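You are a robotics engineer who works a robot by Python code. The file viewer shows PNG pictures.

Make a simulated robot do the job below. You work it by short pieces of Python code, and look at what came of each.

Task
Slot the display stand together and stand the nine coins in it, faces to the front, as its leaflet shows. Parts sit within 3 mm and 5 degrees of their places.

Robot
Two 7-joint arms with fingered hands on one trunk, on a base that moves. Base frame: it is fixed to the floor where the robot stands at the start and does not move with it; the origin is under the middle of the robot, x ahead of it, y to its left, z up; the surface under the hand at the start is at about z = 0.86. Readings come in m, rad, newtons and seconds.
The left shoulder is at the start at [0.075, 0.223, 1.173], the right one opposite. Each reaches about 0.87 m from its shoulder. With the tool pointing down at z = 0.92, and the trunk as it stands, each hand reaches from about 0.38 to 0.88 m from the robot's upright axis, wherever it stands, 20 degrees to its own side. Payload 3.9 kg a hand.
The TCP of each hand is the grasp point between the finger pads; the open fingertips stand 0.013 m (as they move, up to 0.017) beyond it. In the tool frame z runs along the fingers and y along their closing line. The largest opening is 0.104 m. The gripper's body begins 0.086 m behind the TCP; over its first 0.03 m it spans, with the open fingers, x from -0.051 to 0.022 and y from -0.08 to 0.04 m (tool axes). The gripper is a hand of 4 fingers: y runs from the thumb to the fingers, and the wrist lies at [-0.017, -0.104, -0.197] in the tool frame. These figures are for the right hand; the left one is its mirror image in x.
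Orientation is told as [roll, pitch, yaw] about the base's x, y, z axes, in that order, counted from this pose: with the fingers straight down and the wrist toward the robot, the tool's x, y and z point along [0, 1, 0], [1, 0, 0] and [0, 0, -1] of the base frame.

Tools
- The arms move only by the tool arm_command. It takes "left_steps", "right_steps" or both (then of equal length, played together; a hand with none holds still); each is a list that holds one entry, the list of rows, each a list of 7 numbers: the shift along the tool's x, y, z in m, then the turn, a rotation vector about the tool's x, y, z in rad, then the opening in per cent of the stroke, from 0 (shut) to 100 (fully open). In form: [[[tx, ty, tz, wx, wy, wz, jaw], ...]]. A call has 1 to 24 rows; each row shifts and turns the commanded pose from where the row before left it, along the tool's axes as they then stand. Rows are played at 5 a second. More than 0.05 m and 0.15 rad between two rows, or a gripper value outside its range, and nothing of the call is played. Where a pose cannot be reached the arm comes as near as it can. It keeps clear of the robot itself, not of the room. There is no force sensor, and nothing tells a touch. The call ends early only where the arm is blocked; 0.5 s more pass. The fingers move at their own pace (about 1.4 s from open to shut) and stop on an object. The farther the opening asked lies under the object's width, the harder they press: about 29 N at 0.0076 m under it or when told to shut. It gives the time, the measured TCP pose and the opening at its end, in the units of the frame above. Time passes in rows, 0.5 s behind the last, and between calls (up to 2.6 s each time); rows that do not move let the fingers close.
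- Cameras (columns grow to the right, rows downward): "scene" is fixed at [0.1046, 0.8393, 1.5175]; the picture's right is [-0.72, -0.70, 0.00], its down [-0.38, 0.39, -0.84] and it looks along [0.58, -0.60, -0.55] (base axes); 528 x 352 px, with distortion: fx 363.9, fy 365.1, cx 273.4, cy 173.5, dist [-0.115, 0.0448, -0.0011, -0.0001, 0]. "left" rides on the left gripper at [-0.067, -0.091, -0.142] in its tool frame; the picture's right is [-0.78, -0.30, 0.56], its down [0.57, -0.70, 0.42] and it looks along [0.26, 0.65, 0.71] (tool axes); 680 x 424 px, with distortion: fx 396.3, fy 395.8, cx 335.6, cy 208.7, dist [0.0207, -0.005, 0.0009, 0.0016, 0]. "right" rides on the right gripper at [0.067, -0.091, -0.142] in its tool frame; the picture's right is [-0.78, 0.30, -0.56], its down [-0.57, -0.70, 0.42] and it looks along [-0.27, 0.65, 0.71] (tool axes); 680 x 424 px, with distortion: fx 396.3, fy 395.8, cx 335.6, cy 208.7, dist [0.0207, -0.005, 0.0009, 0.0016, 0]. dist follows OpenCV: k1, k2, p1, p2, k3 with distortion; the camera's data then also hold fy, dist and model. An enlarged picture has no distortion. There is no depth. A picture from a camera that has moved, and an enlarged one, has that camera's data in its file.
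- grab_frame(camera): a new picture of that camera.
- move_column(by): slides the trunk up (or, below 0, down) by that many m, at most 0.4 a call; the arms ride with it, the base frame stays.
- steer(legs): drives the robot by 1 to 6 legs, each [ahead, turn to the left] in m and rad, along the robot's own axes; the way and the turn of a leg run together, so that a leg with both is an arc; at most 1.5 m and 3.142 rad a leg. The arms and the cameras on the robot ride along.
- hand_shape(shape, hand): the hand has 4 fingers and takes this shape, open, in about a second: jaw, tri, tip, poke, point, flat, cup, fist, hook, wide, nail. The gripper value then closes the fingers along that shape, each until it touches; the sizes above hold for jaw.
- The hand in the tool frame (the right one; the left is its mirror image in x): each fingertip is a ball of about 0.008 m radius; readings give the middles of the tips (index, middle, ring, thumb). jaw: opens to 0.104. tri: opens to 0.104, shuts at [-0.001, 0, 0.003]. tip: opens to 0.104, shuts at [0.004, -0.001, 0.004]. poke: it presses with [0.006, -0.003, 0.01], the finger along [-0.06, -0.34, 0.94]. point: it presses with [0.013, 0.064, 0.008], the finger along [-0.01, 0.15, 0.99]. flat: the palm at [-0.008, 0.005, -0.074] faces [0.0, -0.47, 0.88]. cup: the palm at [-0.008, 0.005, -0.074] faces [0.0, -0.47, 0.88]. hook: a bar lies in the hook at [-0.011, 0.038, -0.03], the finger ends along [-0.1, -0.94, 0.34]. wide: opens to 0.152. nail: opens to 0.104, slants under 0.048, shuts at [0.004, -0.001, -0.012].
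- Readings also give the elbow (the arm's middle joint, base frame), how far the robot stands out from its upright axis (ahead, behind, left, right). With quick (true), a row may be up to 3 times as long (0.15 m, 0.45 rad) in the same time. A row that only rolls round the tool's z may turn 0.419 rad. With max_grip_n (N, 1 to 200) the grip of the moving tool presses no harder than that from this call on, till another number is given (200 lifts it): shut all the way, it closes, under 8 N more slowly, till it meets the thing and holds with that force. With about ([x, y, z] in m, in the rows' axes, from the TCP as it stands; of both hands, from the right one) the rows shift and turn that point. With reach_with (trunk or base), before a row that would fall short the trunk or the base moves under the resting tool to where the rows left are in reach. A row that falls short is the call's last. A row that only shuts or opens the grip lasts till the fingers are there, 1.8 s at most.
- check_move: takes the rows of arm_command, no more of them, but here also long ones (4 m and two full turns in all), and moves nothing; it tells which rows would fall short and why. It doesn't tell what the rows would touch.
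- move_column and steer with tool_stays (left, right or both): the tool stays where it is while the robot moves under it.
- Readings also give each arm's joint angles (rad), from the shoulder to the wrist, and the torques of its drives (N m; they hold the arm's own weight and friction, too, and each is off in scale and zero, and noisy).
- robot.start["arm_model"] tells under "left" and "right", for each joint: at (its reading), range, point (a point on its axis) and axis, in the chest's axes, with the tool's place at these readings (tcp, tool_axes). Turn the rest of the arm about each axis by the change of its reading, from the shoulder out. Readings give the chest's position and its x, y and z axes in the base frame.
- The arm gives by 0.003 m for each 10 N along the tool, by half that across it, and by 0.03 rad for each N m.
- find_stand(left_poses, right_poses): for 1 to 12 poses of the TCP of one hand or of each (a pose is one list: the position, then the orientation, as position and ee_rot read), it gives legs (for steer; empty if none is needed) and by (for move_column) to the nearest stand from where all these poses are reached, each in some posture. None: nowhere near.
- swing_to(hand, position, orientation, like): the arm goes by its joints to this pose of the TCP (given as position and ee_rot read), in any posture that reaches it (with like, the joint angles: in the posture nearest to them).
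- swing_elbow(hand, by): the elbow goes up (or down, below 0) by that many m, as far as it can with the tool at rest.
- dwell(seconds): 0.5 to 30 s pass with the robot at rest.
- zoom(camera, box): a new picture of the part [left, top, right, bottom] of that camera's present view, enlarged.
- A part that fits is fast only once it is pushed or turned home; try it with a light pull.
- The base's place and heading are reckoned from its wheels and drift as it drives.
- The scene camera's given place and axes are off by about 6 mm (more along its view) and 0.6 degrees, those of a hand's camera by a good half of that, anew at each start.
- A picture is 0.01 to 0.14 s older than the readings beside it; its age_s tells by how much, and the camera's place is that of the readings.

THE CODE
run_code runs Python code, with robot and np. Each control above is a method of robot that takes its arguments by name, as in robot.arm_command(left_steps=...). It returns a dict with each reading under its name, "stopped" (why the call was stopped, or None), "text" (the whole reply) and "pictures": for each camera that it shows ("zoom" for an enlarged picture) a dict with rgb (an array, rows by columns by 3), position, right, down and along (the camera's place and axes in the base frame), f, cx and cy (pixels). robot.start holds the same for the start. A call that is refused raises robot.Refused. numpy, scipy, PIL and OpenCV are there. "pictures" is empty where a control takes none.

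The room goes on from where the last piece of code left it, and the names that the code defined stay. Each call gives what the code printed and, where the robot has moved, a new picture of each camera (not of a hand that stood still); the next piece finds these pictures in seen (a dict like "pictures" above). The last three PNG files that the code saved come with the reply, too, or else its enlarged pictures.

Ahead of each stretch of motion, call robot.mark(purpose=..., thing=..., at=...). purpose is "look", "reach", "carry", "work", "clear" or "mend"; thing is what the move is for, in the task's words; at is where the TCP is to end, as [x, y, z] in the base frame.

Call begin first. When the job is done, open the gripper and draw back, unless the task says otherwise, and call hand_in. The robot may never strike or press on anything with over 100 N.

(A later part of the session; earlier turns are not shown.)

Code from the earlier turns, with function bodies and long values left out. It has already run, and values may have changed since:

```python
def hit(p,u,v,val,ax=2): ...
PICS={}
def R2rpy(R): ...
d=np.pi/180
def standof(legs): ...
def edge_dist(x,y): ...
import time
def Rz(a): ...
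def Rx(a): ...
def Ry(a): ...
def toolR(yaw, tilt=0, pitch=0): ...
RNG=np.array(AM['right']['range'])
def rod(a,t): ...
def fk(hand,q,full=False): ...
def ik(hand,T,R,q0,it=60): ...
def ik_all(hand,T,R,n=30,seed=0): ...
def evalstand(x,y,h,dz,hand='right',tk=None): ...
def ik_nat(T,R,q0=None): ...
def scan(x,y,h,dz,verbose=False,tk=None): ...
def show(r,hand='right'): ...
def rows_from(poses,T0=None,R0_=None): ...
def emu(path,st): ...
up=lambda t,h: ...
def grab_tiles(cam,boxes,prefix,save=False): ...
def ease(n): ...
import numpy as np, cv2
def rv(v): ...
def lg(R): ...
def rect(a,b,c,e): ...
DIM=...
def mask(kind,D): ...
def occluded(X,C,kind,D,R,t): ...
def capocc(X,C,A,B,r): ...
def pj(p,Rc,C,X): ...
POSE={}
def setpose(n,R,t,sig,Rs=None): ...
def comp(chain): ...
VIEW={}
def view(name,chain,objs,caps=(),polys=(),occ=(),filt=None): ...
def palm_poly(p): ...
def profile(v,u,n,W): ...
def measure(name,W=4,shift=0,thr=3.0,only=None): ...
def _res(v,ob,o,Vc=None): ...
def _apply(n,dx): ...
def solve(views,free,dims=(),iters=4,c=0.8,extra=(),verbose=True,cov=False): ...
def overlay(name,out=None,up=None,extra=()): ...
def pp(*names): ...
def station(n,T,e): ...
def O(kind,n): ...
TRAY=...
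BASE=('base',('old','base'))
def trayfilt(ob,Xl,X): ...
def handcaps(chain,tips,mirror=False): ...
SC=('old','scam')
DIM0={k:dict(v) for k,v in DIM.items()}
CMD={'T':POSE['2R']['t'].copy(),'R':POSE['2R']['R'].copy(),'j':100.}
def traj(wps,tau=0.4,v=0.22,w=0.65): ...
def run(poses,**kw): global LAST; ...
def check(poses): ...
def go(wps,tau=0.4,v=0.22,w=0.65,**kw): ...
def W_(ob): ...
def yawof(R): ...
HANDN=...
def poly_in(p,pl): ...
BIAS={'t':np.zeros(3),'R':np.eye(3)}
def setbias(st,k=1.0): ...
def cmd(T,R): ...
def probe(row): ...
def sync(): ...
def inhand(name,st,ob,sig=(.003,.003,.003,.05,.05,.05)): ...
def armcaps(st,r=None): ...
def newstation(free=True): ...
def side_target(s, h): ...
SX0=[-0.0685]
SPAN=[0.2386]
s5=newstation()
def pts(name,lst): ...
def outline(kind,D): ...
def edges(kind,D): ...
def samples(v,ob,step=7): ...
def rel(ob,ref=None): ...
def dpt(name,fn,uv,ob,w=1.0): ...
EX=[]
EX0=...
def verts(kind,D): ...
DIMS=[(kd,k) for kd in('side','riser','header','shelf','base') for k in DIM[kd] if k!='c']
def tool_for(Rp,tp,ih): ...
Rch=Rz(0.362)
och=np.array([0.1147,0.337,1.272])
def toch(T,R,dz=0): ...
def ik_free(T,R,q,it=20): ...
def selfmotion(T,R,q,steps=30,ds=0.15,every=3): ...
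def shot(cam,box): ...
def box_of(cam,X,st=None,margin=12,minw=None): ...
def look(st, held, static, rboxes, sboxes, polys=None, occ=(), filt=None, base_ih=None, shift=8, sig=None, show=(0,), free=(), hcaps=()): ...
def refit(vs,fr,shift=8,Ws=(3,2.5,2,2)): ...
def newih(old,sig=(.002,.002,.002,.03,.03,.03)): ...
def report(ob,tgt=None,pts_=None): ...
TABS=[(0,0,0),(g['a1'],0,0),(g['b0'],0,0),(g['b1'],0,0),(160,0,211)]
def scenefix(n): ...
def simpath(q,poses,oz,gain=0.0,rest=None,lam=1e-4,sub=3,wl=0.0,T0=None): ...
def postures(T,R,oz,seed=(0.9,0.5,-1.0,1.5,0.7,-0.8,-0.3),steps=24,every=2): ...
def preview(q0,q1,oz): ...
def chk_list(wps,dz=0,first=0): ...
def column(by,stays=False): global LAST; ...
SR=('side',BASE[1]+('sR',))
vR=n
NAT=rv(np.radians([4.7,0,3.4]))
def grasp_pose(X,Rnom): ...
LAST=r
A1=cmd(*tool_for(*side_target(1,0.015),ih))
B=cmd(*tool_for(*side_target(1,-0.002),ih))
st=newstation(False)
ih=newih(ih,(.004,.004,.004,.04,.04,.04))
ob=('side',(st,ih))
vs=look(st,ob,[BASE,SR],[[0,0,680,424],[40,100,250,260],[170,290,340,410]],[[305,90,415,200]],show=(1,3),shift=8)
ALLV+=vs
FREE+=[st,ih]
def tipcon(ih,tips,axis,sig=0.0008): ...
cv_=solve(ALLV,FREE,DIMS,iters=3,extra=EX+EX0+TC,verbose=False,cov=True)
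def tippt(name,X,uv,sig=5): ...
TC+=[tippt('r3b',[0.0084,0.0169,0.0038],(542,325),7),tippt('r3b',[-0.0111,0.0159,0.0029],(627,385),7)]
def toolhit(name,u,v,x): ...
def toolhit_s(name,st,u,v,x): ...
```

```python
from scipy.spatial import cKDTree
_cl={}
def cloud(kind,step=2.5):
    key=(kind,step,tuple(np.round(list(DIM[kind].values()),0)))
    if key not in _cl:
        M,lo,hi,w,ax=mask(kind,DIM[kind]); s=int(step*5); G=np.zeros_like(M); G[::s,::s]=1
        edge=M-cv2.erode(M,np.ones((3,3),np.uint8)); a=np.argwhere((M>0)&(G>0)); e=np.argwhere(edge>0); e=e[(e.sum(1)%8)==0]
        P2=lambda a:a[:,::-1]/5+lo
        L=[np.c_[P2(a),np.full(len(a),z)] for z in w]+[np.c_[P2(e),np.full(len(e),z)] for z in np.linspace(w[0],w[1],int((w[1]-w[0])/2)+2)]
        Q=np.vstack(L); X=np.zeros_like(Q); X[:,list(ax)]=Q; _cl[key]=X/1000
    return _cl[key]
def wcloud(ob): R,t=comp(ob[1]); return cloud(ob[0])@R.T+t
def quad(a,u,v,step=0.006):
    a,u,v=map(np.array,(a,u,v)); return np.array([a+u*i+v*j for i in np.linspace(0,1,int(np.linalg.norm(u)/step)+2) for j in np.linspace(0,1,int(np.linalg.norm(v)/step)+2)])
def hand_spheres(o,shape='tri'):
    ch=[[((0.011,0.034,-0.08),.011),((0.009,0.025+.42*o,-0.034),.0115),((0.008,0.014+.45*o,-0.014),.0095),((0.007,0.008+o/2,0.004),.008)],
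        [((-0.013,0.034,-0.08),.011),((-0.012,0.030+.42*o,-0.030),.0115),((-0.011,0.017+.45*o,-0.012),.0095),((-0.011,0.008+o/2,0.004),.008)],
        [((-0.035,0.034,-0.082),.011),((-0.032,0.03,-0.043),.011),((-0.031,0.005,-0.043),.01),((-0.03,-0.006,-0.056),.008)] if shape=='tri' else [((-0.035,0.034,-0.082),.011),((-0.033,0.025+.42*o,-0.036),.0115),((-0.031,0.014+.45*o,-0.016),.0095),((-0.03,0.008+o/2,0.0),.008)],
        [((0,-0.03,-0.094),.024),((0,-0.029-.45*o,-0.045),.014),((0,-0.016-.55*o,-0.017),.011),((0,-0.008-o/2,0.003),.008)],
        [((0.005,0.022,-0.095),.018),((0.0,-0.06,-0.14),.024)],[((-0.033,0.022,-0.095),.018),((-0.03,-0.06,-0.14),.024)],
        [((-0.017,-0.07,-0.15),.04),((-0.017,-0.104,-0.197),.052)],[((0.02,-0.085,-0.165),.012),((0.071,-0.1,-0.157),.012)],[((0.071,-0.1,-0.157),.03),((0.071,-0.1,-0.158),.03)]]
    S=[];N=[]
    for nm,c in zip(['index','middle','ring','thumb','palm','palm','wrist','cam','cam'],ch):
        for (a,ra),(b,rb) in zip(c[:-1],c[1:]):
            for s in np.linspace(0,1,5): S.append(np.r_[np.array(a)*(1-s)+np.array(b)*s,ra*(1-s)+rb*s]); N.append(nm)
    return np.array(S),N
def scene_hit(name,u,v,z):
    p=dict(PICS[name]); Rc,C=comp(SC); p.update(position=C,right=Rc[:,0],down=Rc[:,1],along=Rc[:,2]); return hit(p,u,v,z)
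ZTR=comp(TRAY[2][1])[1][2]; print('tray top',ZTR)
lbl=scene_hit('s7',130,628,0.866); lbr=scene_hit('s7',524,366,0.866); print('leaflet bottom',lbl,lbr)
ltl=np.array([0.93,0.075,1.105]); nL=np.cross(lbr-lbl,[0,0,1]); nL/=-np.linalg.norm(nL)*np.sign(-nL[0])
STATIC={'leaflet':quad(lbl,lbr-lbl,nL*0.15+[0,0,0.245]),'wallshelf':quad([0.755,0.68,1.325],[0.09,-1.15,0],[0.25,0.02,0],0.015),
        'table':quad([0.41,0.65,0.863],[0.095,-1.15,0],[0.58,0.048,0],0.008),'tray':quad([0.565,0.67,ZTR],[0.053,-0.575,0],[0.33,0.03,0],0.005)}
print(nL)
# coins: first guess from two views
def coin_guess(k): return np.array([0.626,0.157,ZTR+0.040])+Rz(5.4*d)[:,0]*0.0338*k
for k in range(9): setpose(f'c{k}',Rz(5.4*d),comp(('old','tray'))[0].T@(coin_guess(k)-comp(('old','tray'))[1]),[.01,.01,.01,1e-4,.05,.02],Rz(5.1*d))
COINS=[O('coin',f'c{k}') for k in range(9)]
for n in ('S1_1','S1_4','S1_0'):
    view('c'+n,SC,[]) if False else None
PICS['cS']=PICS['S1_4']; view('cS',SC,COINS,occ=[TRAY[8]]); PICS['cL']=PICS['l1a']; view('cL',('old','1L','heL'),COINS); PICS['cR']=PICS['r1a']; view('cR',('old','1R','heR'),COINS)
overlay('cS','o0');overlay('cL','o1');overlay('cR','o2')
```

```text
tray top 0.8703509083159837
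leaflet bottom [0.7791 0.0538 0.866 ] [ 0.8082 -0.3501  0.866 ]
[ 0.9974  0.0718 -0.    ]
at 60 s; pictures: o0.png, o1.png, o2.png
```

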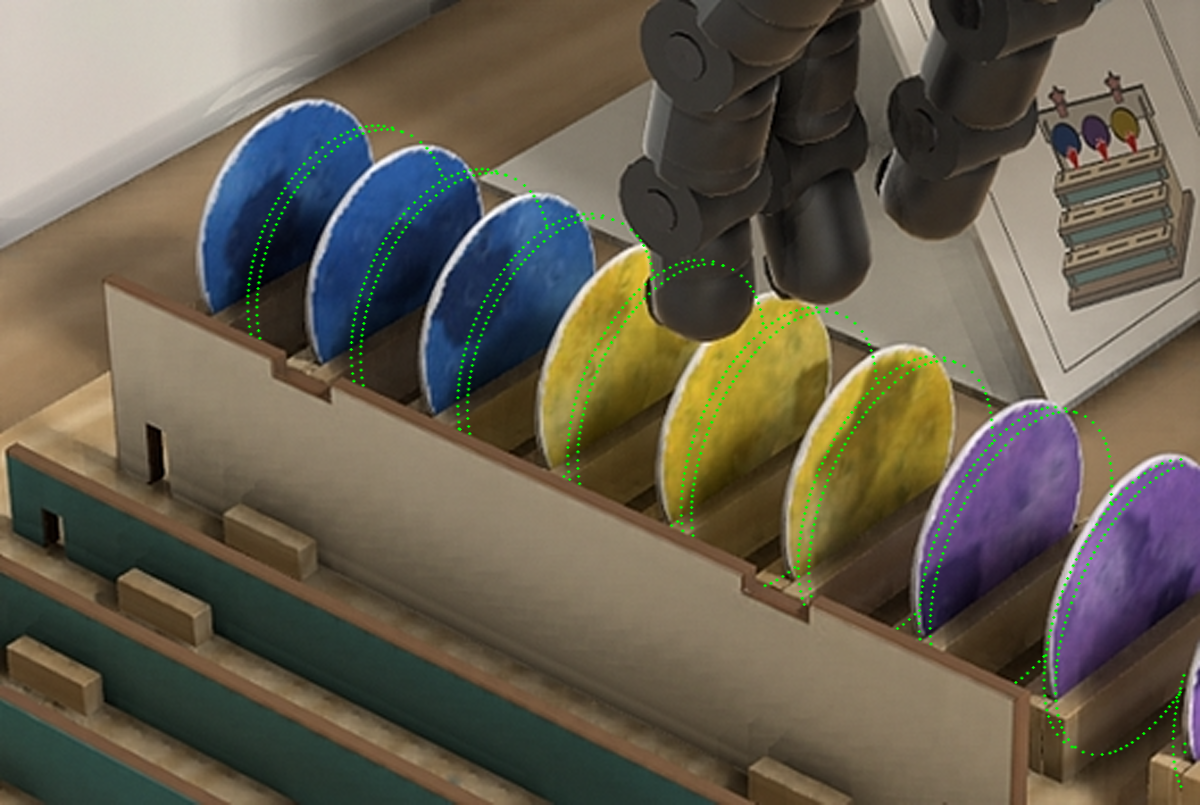

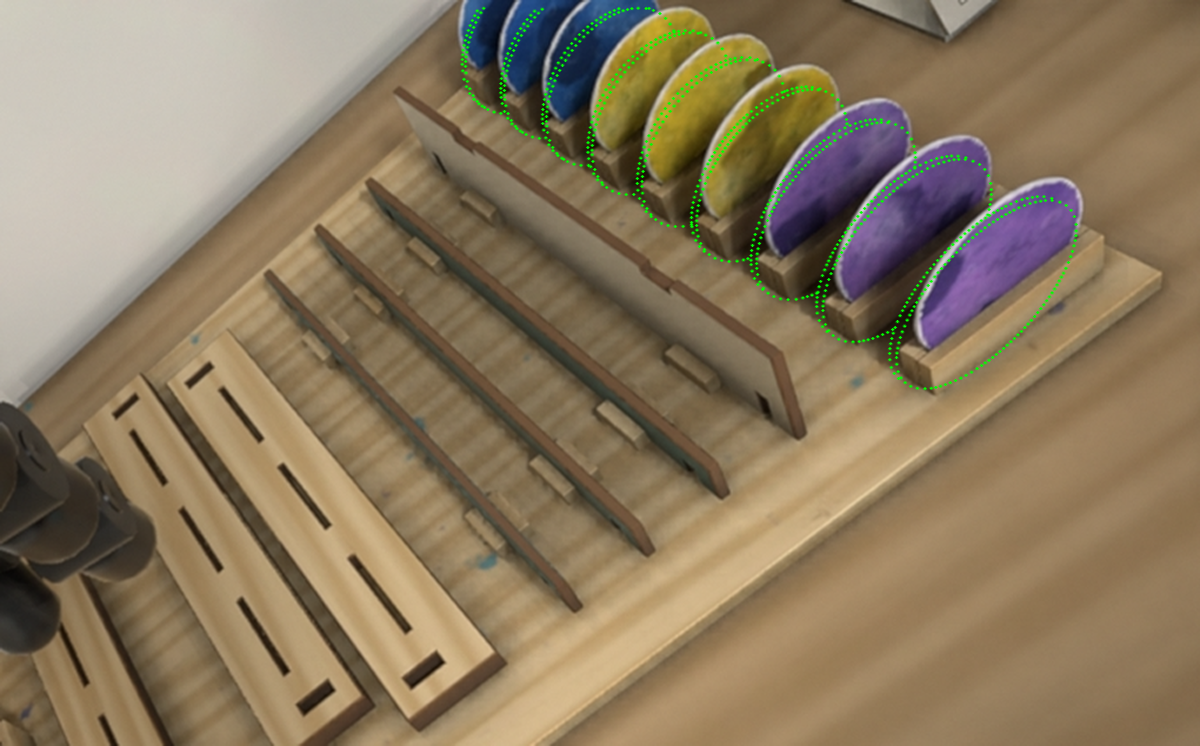

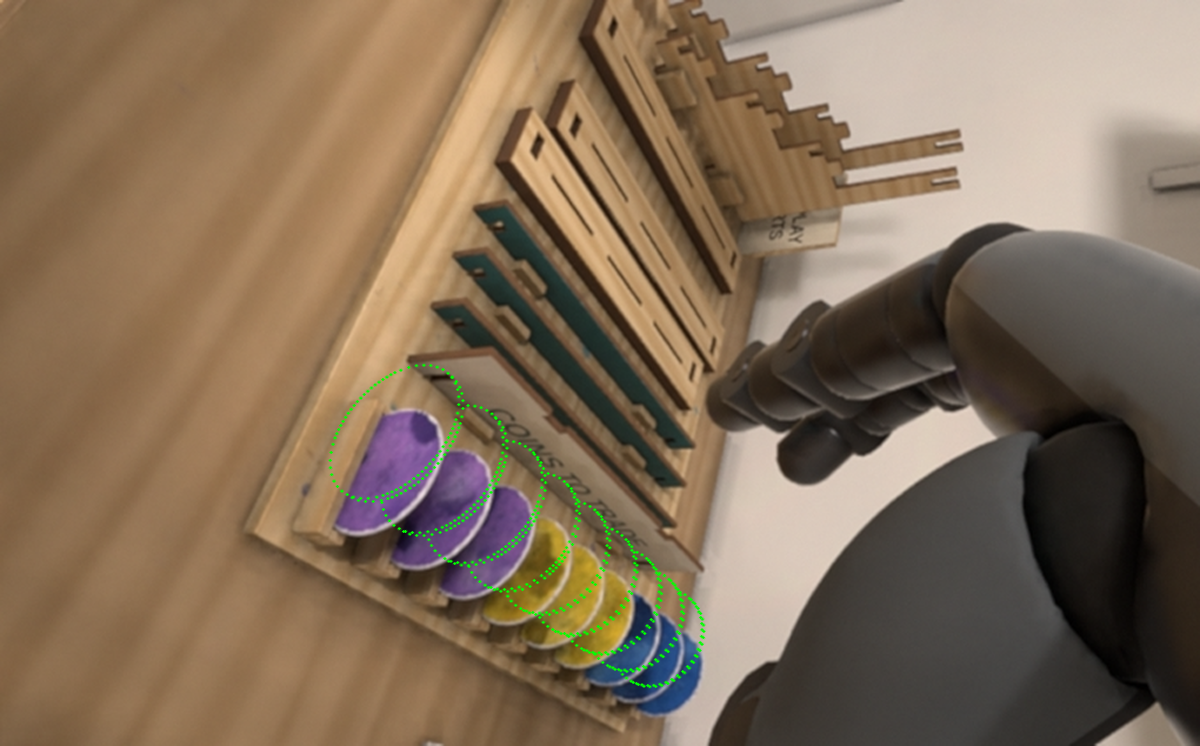

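```python
DIM['coin'].update(D=64,t=2.5); DIM0['coin']=dict(DIM['coin'])
def coin_guess(k): return np.array([0.636,0.145,ZTR+0.034])+Rz(5.4*d)[:,0]*0.0344*k
Ro,to=comp(('old','tray'))
for k in range(9): setpose(f'c{k}',Rz(5.1*d),Ro.T@(coin_guess(k)-to),[.01,.01,.01,1e-4,.05,.01],Rz(5.1*d))
def coinfilt(ob,Xl,X): return Xl[:,2]>-6 if ob[0]=='coin' else trayfilt(ob,Xl,X)
for n in ('cS','cL','cR'): VIEW[n]['filt']=coinfilt
VIEW['cS']['polys']=[[(265,0),(528,0),(528,110),(400,115),(340,158),(275,155)]]
for nm,src_,ch in (('cS2','S1_1',SC),('cL2','L1_4',('old','1L','heL')),('cL3','L1_5',('old','1L','heL')),('cR2','R1_3',('old','1R','heR')),('cR3','R1_4',('old','1R','heR')),('cR0','r0a',('old','0R','heR'))):
    PICS[nm]=PICS[src_]; view(nm,ch,COINS,occ=[TRAY[8]],filt=coinfilt)
CV=['cS','cL','cR','cR0']; CN=[f'c{k}' for k in range(9)]
for sh in (10,5):
    for n in CV: print(n,{k:v[1] for k,v in measure(n,W=3,shift=sh).items()})
    solve(CV,CN,[('coin','D')],c=2)
CV+=['cS2','cL2','cL3','cR2','cR3']
for W in (3,2,2):
    for n in CV: measure(n,W=W)
    solve(CV,CN,[('coin','D'),('coin','t')],verbose=W==2); DIM0['coin']=dict(DIM['coin'])
pp(*[c[1] for c in COINS]); print(DIM['coin'])
overlay('cS','o0');overlay('cL2','o1');overlay('cR2','o2')
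```

```text
cS {'c0': (0, 0), 'c1': (-3, 0), 'c2': (-8, 2), 'c3': (-10, -1), 'c4': (-10, -10), 'c5': (-10, -10), 'c6': (-4, 7), 'c7': (-2, 8), 'c8': (-9, -10)}
cL {'c0': (1, 1), 'c1': (-1, -1), 'c2': (-3, -2), 'c3': (-7, -2), 'c4': (-7, -4), 'c5': (-8, -5), 'c6': (-8, -7), 'c7': (-8, -10), 'c8': (-7, -10)}
cR {'c0': (-6, 3), 'c1': (-1, 4), 'c2': (1, 5), 'c3': (2, 5), 'c4': (3, 6), 'c5': (0, 6), 'c6': (1, 5), 'c7': (1, 6), 'c8': (-7, -3)}
cR0 {'c0': (3, 4), 'c1': (5, 1), 'c2': (6, -1), 'c3': (7, -3), 'c4': (7, -6), 'c5': (8, -7), 'c6': (7, -7), 'c7': (9, -9), 'c8': (-8, 10)}
{'cS': (263, 1.22), 'cL': (349, 0.7), 'cR': (410, 0.75), 'cR0': (437, 0.69)}
cS {'c0': (0, 0), 'c1': (0, 1), 'c2': (0, 1), 'c3': (0, 1), 'c4': (-1, 3), 'c5': (-3, 3), 'c6': (-5, -3), 'c7': (-1, 2), 'c8': (-2, -5)}
cL {'c0': (-1, 0), 'c1': (0, 1), 'c2': (0, 1), 'c3': (0, 0), 'c4': (0, 1), 'c5': (-2, 0), 'c6': (-5, -3), 'c7': (-4, -5), 'c8': (1, -5)}
cR {'c0': (-1, 0), 'c1': (0, 0), 'c2': (1, 0), 'c3': (1, 0), 'c4': (0, 0), 'c5': (-2, 1), 'c6': (-1, 1), 'c7': (0, 1), 'c8': (-1, -3)}
cR0 {'c0': (0, -1), 'c1': (0, 1), 'c2': (0, 1), 'c3': (0, 1), 'c4': (0, 1), 'c5': (1, -1), 'c6': (2, 0), 'c7': (4, -3), 'c8': (-3, 5)}
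{'cS': (268, 0.95), 'cL': (351, 0.52), 'cR': (403, 0.85), 'cR0': (434, 0.64)}
{'cS': (280, 0.53), 'cL': (352, 0.61), 'cR': (386, 0.74), 'cR0': (431, 0.73), 'cS2': (261, 0.46), 'cL2': (252, 0.51), 'cL3': (367, 0.69), 'cR2': (275, 0.45), 'cR3': (328, 0.77)}
{'cS': (284, 0.5), 'cL': (353, 0.62), 'cR': (379, 0.71), 'cR0': (435, 0.69), 'cS2': (263, 0.46), 'cL2': (252, 0.49), 'cL3': (368, 0.68), 'cR2': (273, 0.42), 'cR3': (324, 0.77)}
('old', 'tray', 'c0') [637.  143.1 900.4] [-0.    1.57  5.41]
('old', 'tray', 'c1') [673.8 146.8 902.1] [ 0.   -0.36  5.42]
('old', 'tray', 'c2') [710.6 150.3 901.6] [0.   0.28 5.55]
('old', 'tray', 'c3') [747.5 153.8 902.3] [ 0.   -0.98  5.39]
('old', 'tray', 'c4') [784.7 157.1 902.5] [-0.   -1.78  5.59]
('old', 'tray', 'c5') [821.6 160.5 902.3] [0.   1.7  5.48]
('old', 'tray', 'c6') [858.6 163.6 900.2] [0.01 2.85 5.85]
('old', 'tray', 'c7') [893.  166.7 900.3] [-0.02  5.31  4.91]
('old', 'tray', 'c8') [925.3 175.7 879.6] [0.   0.05 5.45]
{'t': np.float64(2.2361749690802504), 'D': np.float64(63.08765740740478)}
at 60 s; pictures: o0.png, o1.png, o2.png
```

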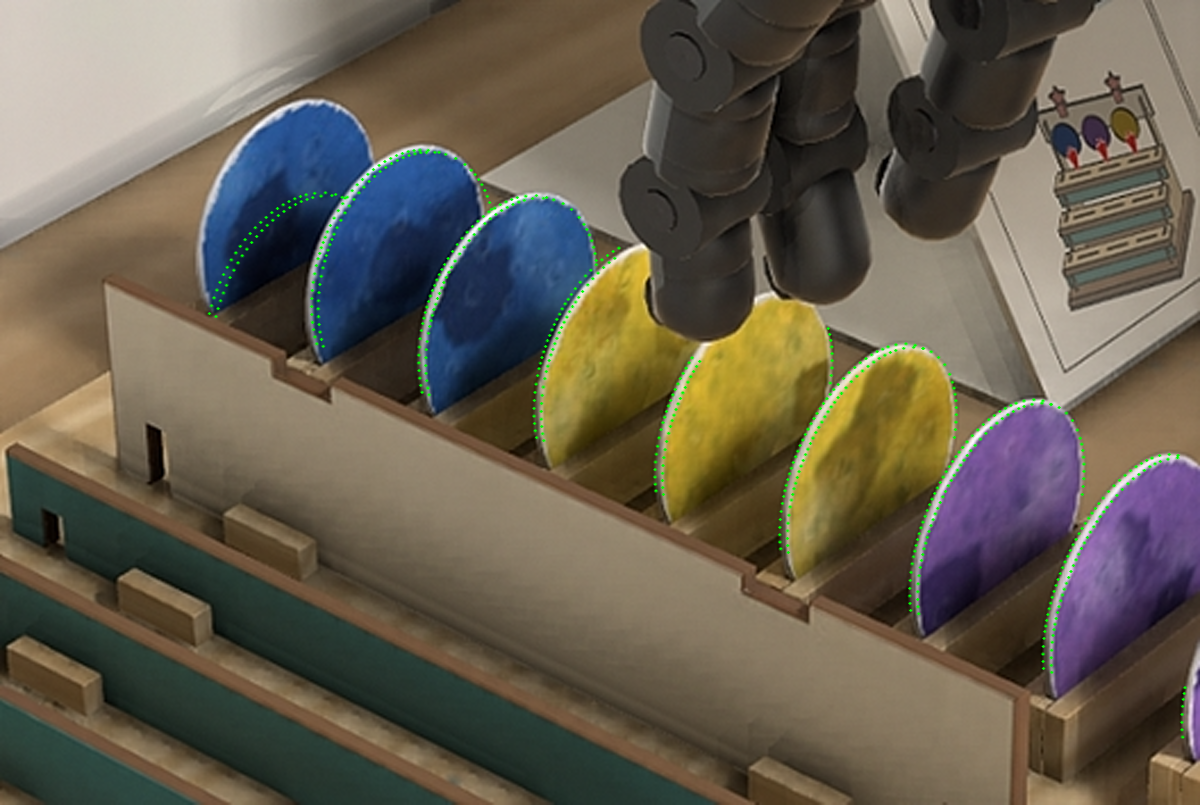

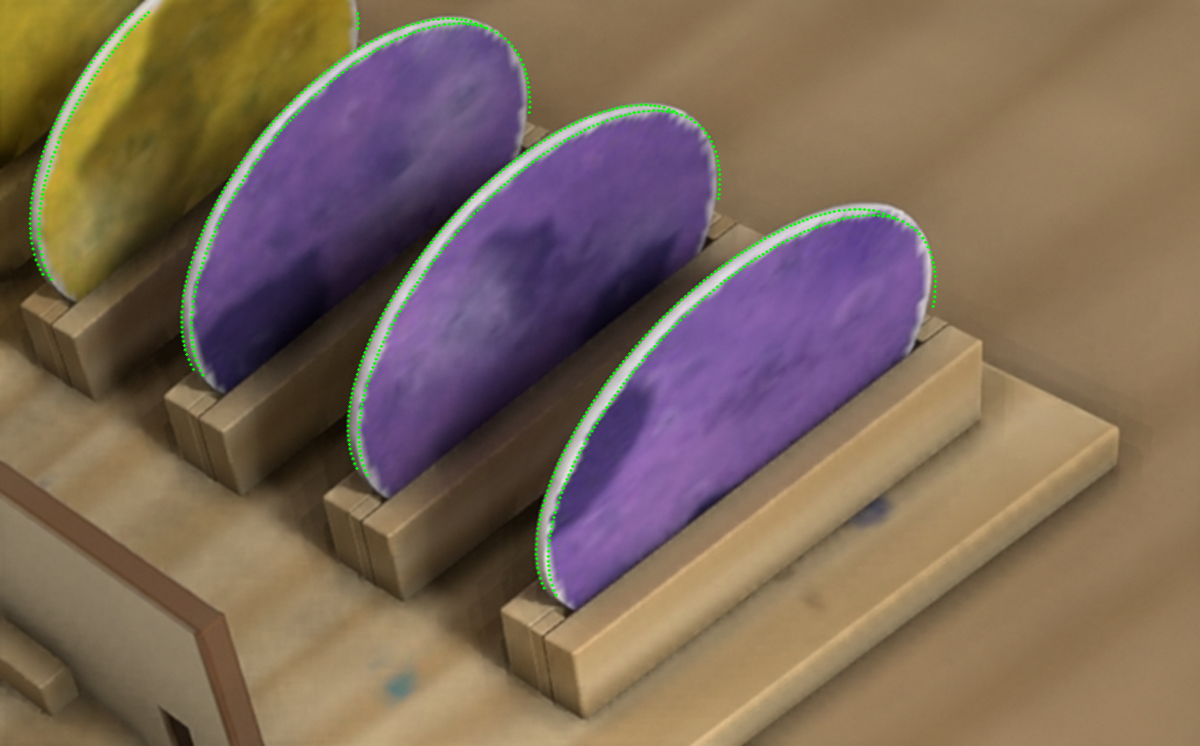

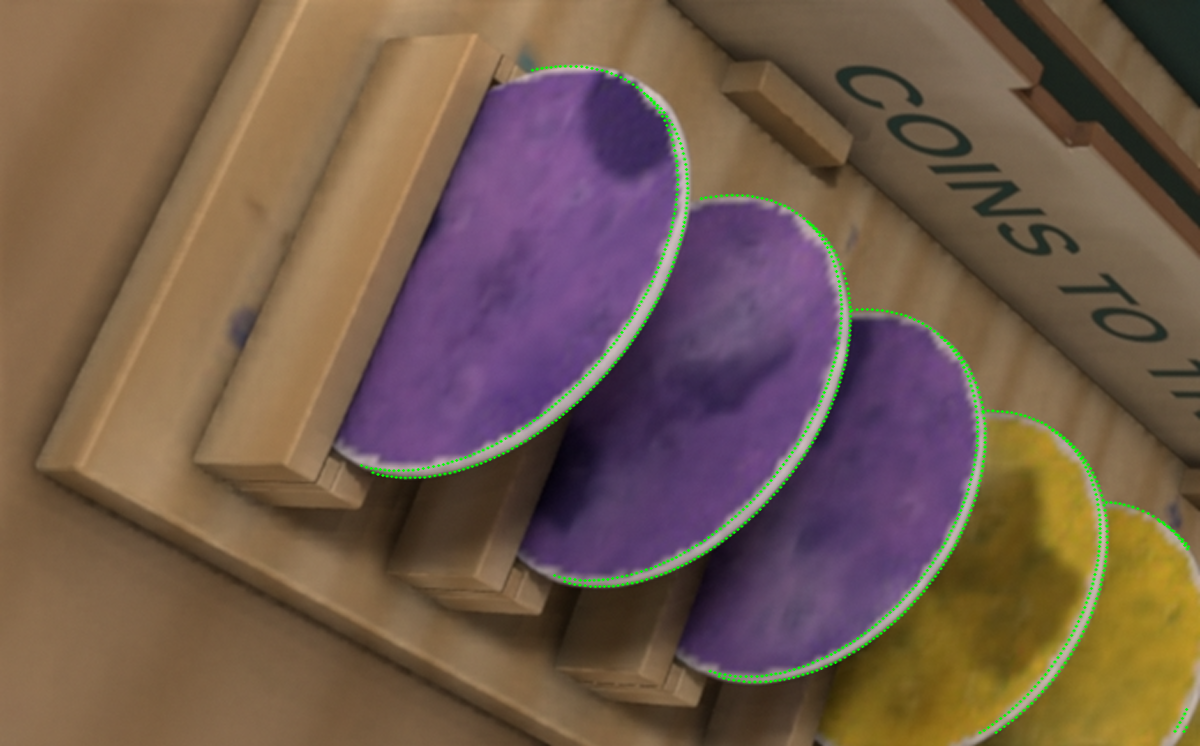

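```python
c0=np.array([0.6368,0.1432,0.9020]); ec=np.array([0.03697,0.00345,0])
for k in range(9): setpose(f'c{k}',Rz(5.1*d),Ro.T@(c0+ec*k-to),[.002,.002,.0005,1e-4,.02,.005],Rz(5.1*d))
R,t=rel(ob); setpose('sL',R,t,[.001,.001,.001,.03,.003,.005]); SL=('side',BASE[1]+('sL',))
WORLD={'base':BASE,'sL':SL,'sR':SR,'shA':TRAY[2],'shB':TRAY[3],'shC':TRAY[4],'ri1':TRAY[5],'ri2':TRAY[6],'ri3':TRAY[7],'hdr':TRAY[8],**{f'c{k}':COINS[k] for k in range(9)}}
STATIC['stars']=np.vstack([quad(c+np.array([0,-0.022,0]),[0,0.044,0],[0,0,0.05],0.004) for c in (np.array([0.655,0.603,ZTR]),np.array([0.604,0.598,ZTR]))])
def clearance(poses,q=None,held=None,skip=(),shape='tri',sub=3,thr=0.02,T0=None,o_held=None,show_=True,start=None):
    # held=(kind,R_ih,t_ih)
    C={k:wcloud(o) for k,o in WORLD.items() if k not in skip}; C.update({k:v for k,v in STATIC.items() if k not in skip})
    names=np.concatenate([[k]*len(v) for k,v in C.items()]); tree=cKDTree(np.vstack(list(C.values())))
    sim=simpath(LAST['right_joint angles'] if q is None else q,poses,och[2]); best={}
    prev=start or (CMD['T'],CMD['R'],CMD['j'])
    for i,(T,R,j) in enumerate(poses):
        for s in np.arange(1,sub+1)/sub:
            Ts=prev[0]+(T-prev[0])*s; Rs=rv(lg(R@prev[1].T)*s)@prev[1]; o=(prev[2]+(j-prev[2])*s)*0.00104
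            if o_held is not None: o=max(o,o_held)
            S,N=hand_spheres(o,shape); X=S[:,:3]@Rs.T+Ts; r=S[:,3]; N=list(N)
            w=Ts+Rs@[-0.017,-0.104,-0.197]; e=sim[i][1]
            X=np.vstack([X,[w+(e-w)*a for a in np.linspace(0,1,12)]]); r=np.r_[r,[0.055]*12]; N+=['arm']*12
            if held:
                H=(cloud(held[0],6)[::3]@held[1].T+held[2])@Rs.T+Ts; X=np.vstack([X,H]); r=np.r_[r,np.zeros(len(H))]; N+=['HELD']*len(H)
            dd,ii=tree.query(X,distance_upper_bound=0.09); dd=dd-r
            for k in np.where(dd<thr)[0]:
                key=(N[k],str(names[ii[k]]))
                if key not in best or dd[k]<best[key][0]: best[key]=(dd[k],i)
        prev=(T,R,j)
    Q=np.array([a for a,b in sim]); mg=np.minimum(Q-RNG[:,0],RNG[:,1]-Q).min(0)
    if show_:
        print(' rows',len(poses),'close:',{f'{a}-{b}':(round(v[0]*1000,1),v[1]) for (a,b),v in sorted(best.items(),key=lambda x:x[1][0])})
        print(' margins',np.round(mg,2),'end q',np.round(Q[-1],2),'elbow',np.round(sim[-1][1],2))
    return sim
def plan(start,wps,**kw):
    sv=dict(CMD); CMD.update(T=start[0],R=start[1],j=start[2]); p=traj(wps,**kw); CMD.update(sv); return p
def cur(): return (CMD['T'].copy(),CMD['R'].copy(),CMD['j'])
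NOFF=0.0013
def riser_target(k,h=0,kind='riser'):
    g=DIM['side']; Rb_,tb_=W_(BASE); x=SX0[0]*1000+g['n0']+g['nw']/2+k*g['pitch']; z=-11.7+g['h1']-g['nd']+k*g['dh']-DIM['riser']['nd']
    return Rb_,tb_+Rb_@np.array([x/1000,0,z/1000+h])
def plate_grasp(R,t,X):   # part frame: x = normal, z = up
    return grasp_pose(t+R@np.array(X),toolR(yawof(R)))
R_,t_=W_(WORLD['ri1']); GR=[0,0,0.018]; Tg,Rg=plate_grasp(R_,t_,GR); print(Tg,np.degrees(R2rpy(Rg)))
T0=CMD['T']+[0,0,0.001]; R0c=CMD['R'].copy(); Tret=T0-R0c[:,2]*0.065
toR1=[(Tret,R0c,24,0.12),([0.62,0.08,1.02],toolR(99,-25),20),([0.73,0.26,1.0],Rg,16),(Tg+[0,0,0.04],Rg,16,0.18)]
p1=plan((T0,R0c,24),toR1); s1=clearance(p1,start=(T0,R0c,24))
p2=plan(p1[-1],[(Tg,Rg,16,0.08)]); s2=clearance(p2,q=s1[-1][0],start=p1[-1])
Rih=Rg.T@R_; tih=Rg.T@(t_-Tg)
Rp,tp=riser_target(0,0.033); Rh=Rp@Rih.T; Th=tp-Rh@tih; print(Th)
carry=[(Tg+[0,0,0.03],Rg,0,0.08),(Tg+[-0.02,-0.01,0.09],Rg,0),([0.66,0.2,0.99],toolR(70)@NAT.T,0),([0.56,0.03,1.0],toolR(30)@NAT.T,0),([0.535,-0.12,0.99],Rh,0),(Th,Rh,0,0.12)]
p3=plan((Tg,Rg,0),carry); s3_=clearance(p3,q=s2[-1][0],held=('riser',Rih,tih),skip=('ri1',),start=(Tg,Rg,0))
```

```text
[0.7678 0.3353 0.8886] [-0.1398 -4.6972 98.8415]
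 rows 16 close: {'thumb-sL': (np.float64(7.8), 0), 'index-sL': (np.float64(9.6), 1), 'middle-sL': (np.float64(10.4), 1), 'ring-sL': (np.float64(18.2), 0)}
 margins [0.51 1.04 1.72 0.27 1.11 0.53 1.05] end q [ 0.58  0.74 -0.35  1.4   1.49 -1.37 -1.06] elbow [0.49 0.06 1.11]
 rows 5 close: {'thumb-ri2': (np.float64(1.2), 4), 'thumb-ri1': (np.float64(4.4), 3), 'index-ri1': (np.float64(7.2), 4), 'middle-tray': (np.float64(7.8), 4), 'middle-ri1': (np.float64(8.2), 4), 'middle-shC': (np.float64(9.0), 4)}
 margins [1.72 1.09 2.19 1.12 1.37 0.64 1.87] end q [ 0.57  0.69 -0.38  1.32  1.47 -1.33 -1.13] elbow [0.48 0.07 1.1 ]
[ 0.5467 -0.1517  0.9351]
 rows 21 close: {'HELD-sL': (np.float64(0.4), 11), 'HELD-tray': (np.float64(1.8), 0), 'thumb-tray': (np.float64(8.0), 0), 'index-tray': (np.float64(8.2), 0), 'middle-tray': (np.float64(8.3), 0), 'HELD-sR': (np.float64(9.5), 20), 'thumb-ri2': (np.float64(9.6), 0), 'middle-shC': (np.float64(16.5), 0)}
 margins [0.23 0.88 1.69 0.04 1.34 0.61 1.88] end q [-0.86  0.5   0.81  2.12  1.16 -1.   -0.33] elbow [ 0.11 -0.05  1.11]
at 60 s; pictures: none, as the robot has not moved
```

```python
def mktree(skip=()):
    C={k:wcloud(o) for k,o in WORLD.items() if k not in skip}; C.update({k:v for k,v in STATIC.items() if k not in skip})
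    X=np.vstack(list(C.values())); _,i=np.unique(np.round(X/0.005).astype(int),axis=0,return_index=True); return cKDTree(X[i])
def fastsim(q,poses):
    q=np.array(q,float); Q=[];E=[];err=0
    for T,R,*_ in poses:
        Tl,Rl=Rch.T@(T-och),Rch.T@R
        for it in range(4):
            t,r,pts,axs=fk('right',q,True); e=np.r_[Tl-t,0.3*lg(Rl@r.T)]; J=np.vstack([np.cross(axs,t-pts).T,0.3*axs.T])
            q=q+J.T@np.linalg.solve(J@J.T+1e-4*np.eye(6),e)*(1/3,0.5,1,1)[it]
        err=max(err,np.linalg.norm(e)); Q.append(q.copy()); E.append(Rch@pts[3]+och)
    return np.array(Q),np.array(E),err
def optpath(start,q,pre_,vias,post,held=None,skip=(),want=0.025,iters=260,shape='tri',v=0.24,seed=0,Rpost=None,qm=0.25,ew=0.0,tilt=True):
    # vias: [x,y,z,yaw,tilt] first guesses; pre_/post: fixed waypoints
    tree=mktree(skip); rg=np.random.default_rng(seed); Rx_=np.eye(3) if Rpost is None else Rpost
    jv=post[0][2]; SS={}
    H=None
    if held:
        H=cloud(held[0],6); _,i=np.unique(np.round(H/0.012).astype(int),axis=0,return_index=True); H=H[i]@held[1].T+held[2]
    ends=[start[0],np.array(post[-1][0])]
    def wps(X): return list(pre_)+[(x[:3],toolR(x[3],x[4])@Rx_,jv) for x in X]+list(post)
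    def cost(X):
        W=wps(X); ps=plan(start,W,v=v); Q,E,err=fastsim(q,ps)
        mg=np.minimum(Q-RNG[:,0],RNG[:,1]-Q); mg[:,3]=np.minimum(mg[:,3]+0.05,Q[:,3]-0.35)
        c=(np.maximum(0,qm-mg)**2).sum()*60+max(0,err-0.003)*200
        Ts=np.array([start[0]]+[p[0] for p in ps]); c+=np.linalg.norm(np.diff(Ts,axis=0),axis=1).sum()*4+len(ps)*0.03+np.abs(np.diff(Q,axis=0)).sum()*0.12
        c+=(np.diff(Ts,2,axis=0)**2).sum()*100+max(0,len(ps)-24)*0.15+ew*max(0,E[-1][2]-1.08)
        P_=[];R_=[];Wt=[];prev=start
        for (T,R,j),e in zip(ps,E):
            for s in (0.5,1):
                Tm=prev[0]+(T-prev[0])*s; Rm=R if s==1 else rv(lg(R@prev[1].T)*s)@prev[1]; k=int(j)
                if k not in SS: SS[k]=hand_spheres(k*0.00104,shape)[0][::2]
                S=SS[k]; w=Tm+Rm@[-0.017,-0.104,-0.197]
                X3=[S[:,:3]@Rm.T+Tm,w+(e-w)*np.linspace(0.1,1,6)[:,None]]; r=[S[:,3],[0.055]*6]
                if H is not None: X3.append(H@Rm.T+Tm); r.append(np.zeros(len(H)))
                X3=np.vstack(X3); P_.append(X3); R_.append(np.concatenate(r))
                dn=min(np.linalg.norm(Tm-a) for a in ends); Wt.append(np.full(len(X3),min(want,dn*0.35)))
            prev=(T,R,j)
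        dd=tree.query(np.vstack(P_),distance_upper_bound=0.085)[0]-np.concatenate(R_); pen=np.maximum(0,np.concatenate(Wt)-dd)
        return c+pen.max()*150+(pen**2).sum()*300
    X=np.array(vias,float); c=cost(X); sg=np.array([.025,.025,.02,9,6*tilt]); f=1.0; t0=time.time()
    for it in range(iters):
        Y=X+rg.normal(size=X.shape)*sg*f*(rg.random(X.shape)<0.45); cy=cost(Y)
        if cy<c: X,c=Y,cy; f=min(f*1.25,1.2)
        else: f=max(f*0.97,0.2)
    print('cost',round(c,2),'t',round(time.time()-t0,1),np.round(X,3).tolist())
    return wps(X)
carry=optpath((Tg,Rg,0),s2[-1][0],[(Tg+[0,0,0.03],Rg,0,0.08)],[[0.73,0.3,0.98,85,0],[0.63,0.16,1.0,30,0],[0.55,0.0,0.99,10,0]],[(Th+[0,0,0.025],Rh,0),(Th,Rh,0,0.1)],held=('riser',Rih,tih),skip=('ri1',),Rpost=NAT.T)
p3=plan((Tg,Rg,0),carry,v=0.24); s3_=clearance(p3,q=s2[-1][0],held=('riser',Rih,tih),skip=('ri1',),start=(Tg,Rg,0),thr=0.03)
```

```text
cost 4.45 t 23.1 [[0.746, 0.31, 0.971, 80.23, 5.109], [0.614, 0.128, 1.088, 37.439, 27.348], [0.584, -0.043, 1.056, 5.88, 28.916]]
 rows 22 close: {'HELD-tray': (np.float64(1.8), 0), 'thumb-tray': (np.float64(8.1), 0), 'index-tray': (np.float64(8.3), 0), 'middle-tray': (np.float64(8.4), 0), 'HELD-sR': (np.float64(9.5), 21), 'thumb-ri2': (np.float64(9.7), 0), 'HELD-sL': (np.float64(10.2), 21), 'middle-shC': (np.float64(16.5), 0), 'index-shC': (np.float64(20.1), 0), 'HELD-ri2': (np.float64(22.1), 3), 'HELD-hdr': (np.float64(28.6), 5)}
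 margins [0.33 0.86 1.57 0.25 1.15 0.64 1.88] end q [-0.81  0.46  0.83  2.12  1.14 -1.05 -0.35] elbow [ 0.11 -0.04  1.1 ]
at 60 s; pictures: none, as the robot has not moved
```

```python
carry2=optpath((Tg,Rg,0),s2[-1][0],[(Tg+[0,0,0.03],Rg,0,0.08)],[[0.74,0.3,0.975,82,0],[0.63,0.17,1.0,35,0],[0.55,0.0,0.99,8,0]],[(Th+[0,0,0.02],Rh,0),(Th,Rh,0,0.1)],held=('riser',Rih,tih),skip=('ri1',),Rpost=NAT.T,tilt=False,qm=0.18,iters=350)
p3=plan((Tg,Rg,0),carry2,v=0.24); s3_=clearance(p3,q=s2[-1][0],held=('riser',Rih,tih),skip=('ri1',),start=(Tg,Rg,0),thr=0.03)
```

```text
cost 4.64 t 24.7 [[0.688, 0.287, 0.974, 73.874, 0.0], [0.583, 0.08, 1.035, 44.883, 0.0], [0.615, -0.087, 0.991, 15.454, 0.0]]
 rows 19 close: {'HELD-tray': (np.float64(1.8), 0), 'thumb-tray': (np.float64(8.1), 0), 'index-tray': (np.float64(8.3), 0), 'middle-tray': (np.float64(8.4), 0), 'HELD-sR': (np.float64(9.5), 18), 'thumb-ri2': (np.float64(9.7), 0), 'HELD-sL': (np.float64(10.2), 18), 'middle-shC': (np.float64(16.5), 0), 'index-shC': (np.float64(20.1), 0), 'HELD-ri2': (np.float64(20.6), 3), 'HELD-hdr': (np.float64(29.6), 5)}
 margins [0.32 0.87 1.72 0.07 1.38 0.66 1.88] end q [-0.83  0.47  0.83  2.12  1.15 -1.03 -0.34] elbow [ 0.11 -0.04  1.1 ]
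at 60 s; pictures: none, as the robot has not moved
```

```python
Tp=CMD['T']-[0,0,0.0025]; T0=CMD['T']+[0,0,0.001]
toR1=[(Tret,R0c,24,0.12),([0.62,0.08,1.02],toolR(99,-25),20),([0.73,0.26,1.0],Rg,13),(Tg+[0,0,0.035],Rg,13,0.18)]
p1=plan((T0,R0c,24),toR1); print(check(p1))
r=run([(Tp,R0c,0.0),(Tp,R0c,0.0),(T0,R0c,0.0),(T0,R0c,24.0)])
robot.mark(purpose='reach',thing='first riser',at=list(map(float,Tg)))
r=run(p1); print(r['right_fingertips'])
st=newstation()
near=[WORLD[k] for k in ('ri1','ri2','ri3','shA','shB','shC')]
vs=look(st,None,near,[[0,0,680,424],[0,60,300,300]],[],polys=[HANDN],filt=trayfilt,show=(0,),occ=[WORLD['hdr']])
R_,t_=W_(WORLD['ri1']); Rs,ts=comp((st,)); print('tcp in part frame',R_.T@(ts-t_)*1000,(ts-CMD['T'])*1000,np.degrees(lg(Rs@CMD['R'].T)))
n=shot('scene',[305,80,415,200]); view(n,SC,[BASE,SR,SL],caps=armcaps(st)); refit([n],['sR','sL'],5); report(SR); report(SL); overlay(n,'o1'); vR2=n
```

```text
every row is in reach
t 61.8 rows 4 pos [ 0.623  -0.0255  0.9317] err mm [-0.2 -0.6 -0.7] deg [-0.11 -0.32 -0.11] w 0.0268 q [-0.54  0.64  0.71  1.94  1.68 -1.42 -1.96] tq [ 0.33 10.33  6.9   4.    0.17  0.49  0.06] chest z 1.2723
t 65.5 rows 16 pos [0.7676 0.3355 0.9234] err mm [-0.2  0.2 -0.2] deg [ 0.17  0.05 -0.06] w 0.0149 q [ 0.58  0.73 -0.36  1.39  1.5  -1.36 -1.06] tq [15.94  7.17  6.73  4.19 -0.07  0.47  0.07] chest z 1.2708
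[[0.0072, 0.0147, 0.0043], [-0.0109, 0.0144, 0.0039], [-0.03, -0.0067, -0.0544], [-0.0002, -0.0152, 0.003]]
{'v41': (359, 0.36), 'v42': (461, 0.34)}
tcp in part frame [ 1.524   1.7672 52.2832] [-1.7556 -0.18   -0.707 ] [ 0.1522  0.0677 -0.0387]
{'v43': (162, 0.45)}
in base [ -69.29 -119.85  -10.95] [-0.34  0.01  0.02]
in base [-68.5  119.13 -11.41] [-0.93  0.03  0.02]
at 65 s; pictures: scene, right, o0.png, o1.png
```

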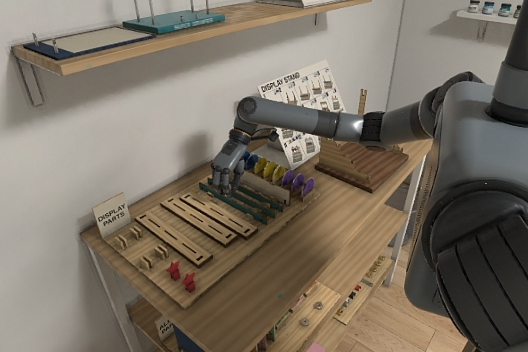

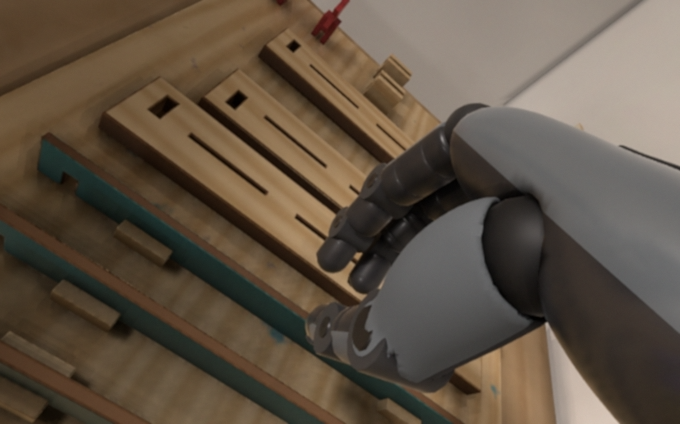

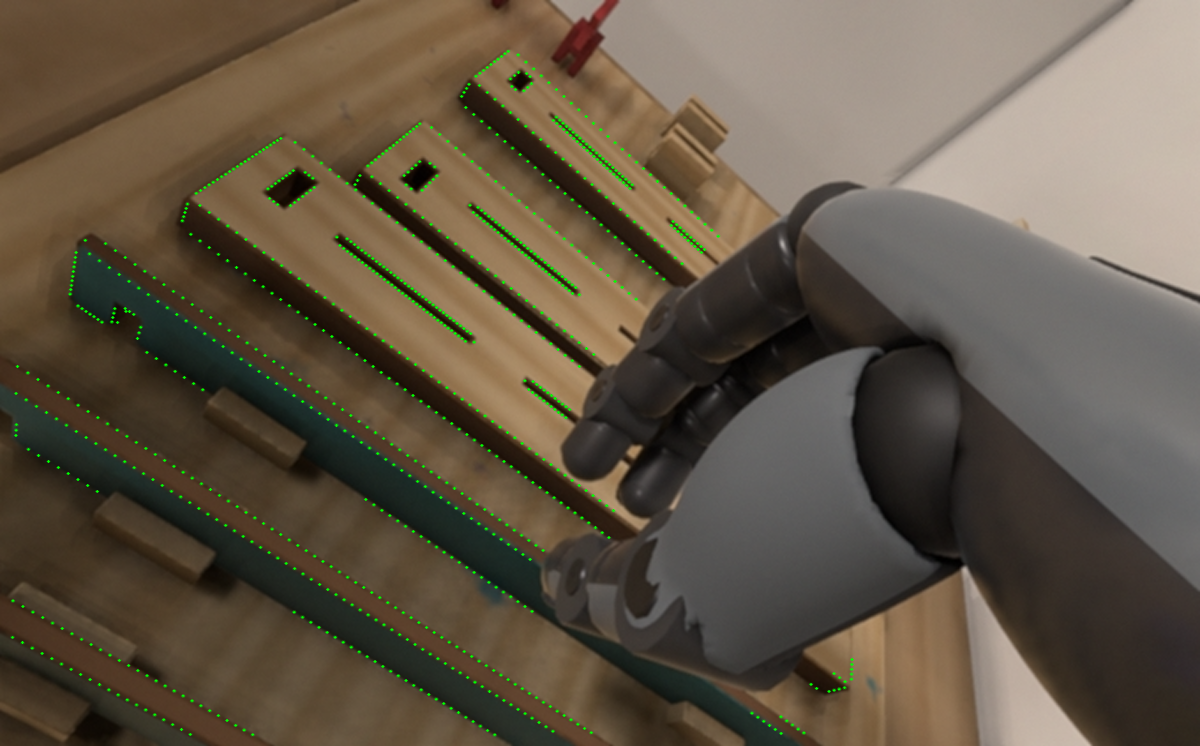

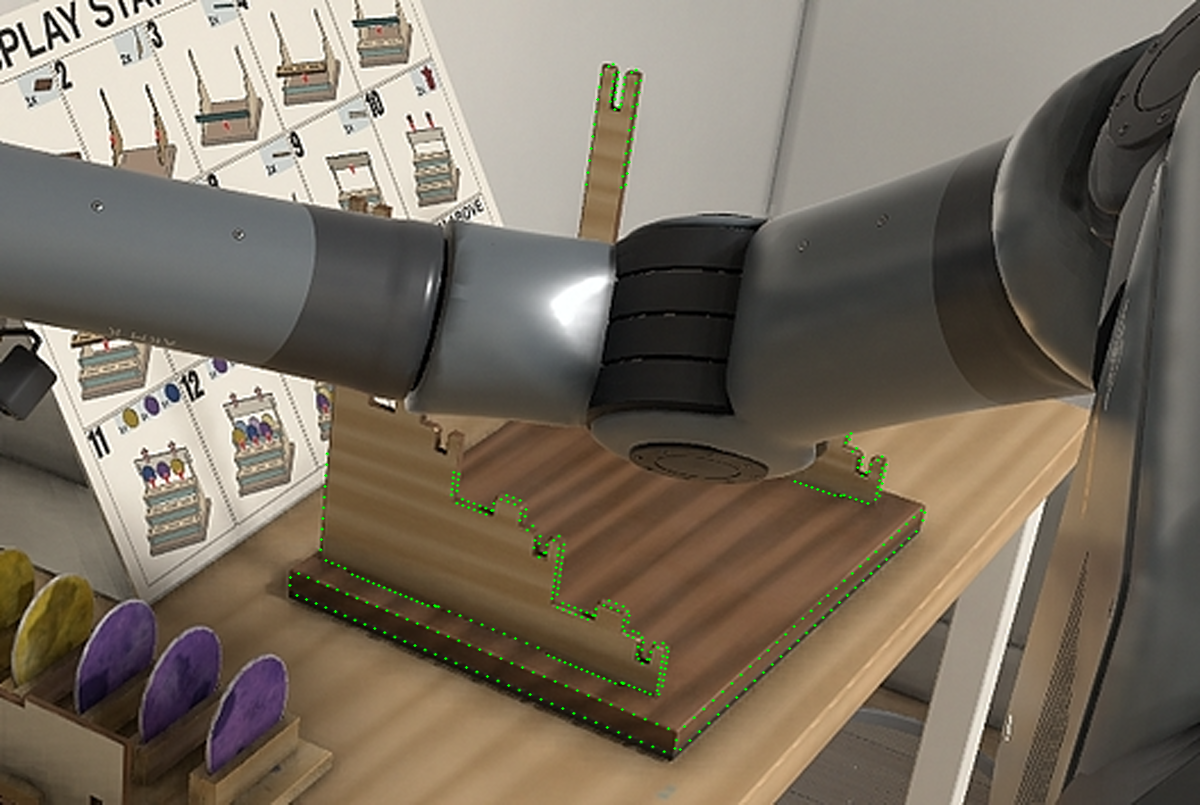

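```python
ALLV+=vs; FREE+=[st]
def globalba(it=2):
    solve(ALLV,FREE,DIMS,iters=it,extra=EX+EX0+TC,verbose=False); pp('heR',BASE[1])
globalba()
R_,t_=W_(WORLD['ri1']); Tg,Rg=plate_grasp(R_,t_,GR); setbias(st,0.7); print(BIAS['t']*1000)
Tg,Rg=cmd(Tg,Rg)
poses=traj([(Tg,Rg,13,0.06)]); poses.append((Tg,Rg,0.0)); r=run(poses); print(r['right_fingertips'])
st=newstation(); inhand('ihr1',st,WORLD['ri1']); ob=('riser',(st,'ihr1'))
vs=look(st,ob,[WORLD[k] for k in ('ri2','shA','shB','shC')],[[0,0,680,424],[0,90,300,300]],[[195,160,300,235]],filt=trayfilt,show=(0,2),occ=[WORLD['hdr'],WORLD['ri3']])
def ihrep(ih):
    R,t=comp((ih,)); print('tcp in part',np.round(-R.T@t*1000,2),'part in tool',np.round(np.degrees(lg(R@toolR(0))),2))
ihrep('ihr1'); print(check(traj(carry,v=0.24)))
```

```text
heR [  67.8  -86.5 -137. ] [ 30.71  33.59 159.48]
('old', 'base') [ 625.9 -146.9  880.3] [ 0.   -0.    3.34]
[-0.6651 -0.0822 -0.3381]
t 68.2 rows 6 pos [0.7691 0.3352 0.8886] err mm [-0.2 -0.4  0.3] deg [ 0.29 -0.02 -0.2 ] w 0.0 q [ 0.58  0.69 -0.39  1.31  1.48 -1.32 -1.14] tq [16.37  7.08  6.48  4.28  0.02  0.31  0.03] chest z 1.2708
[[0.0067, 0.0072, 0.004], [-0.0101, 0.0059, 0.0032], [-0.0302, -0.0067, -0.0595], [0.0012, -0.009, 0.0019]]
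{'v44': (401, 0.29), 'v45': (321, 0.26), 'v46': (321, 0.14)}
tcp in part [ 0.7   0.35 17.27] part in tool [ 6.5  -0.12  3.32]
every row is in reach
at 68 s; pictures: scene, right, o0.png, o1.png
```

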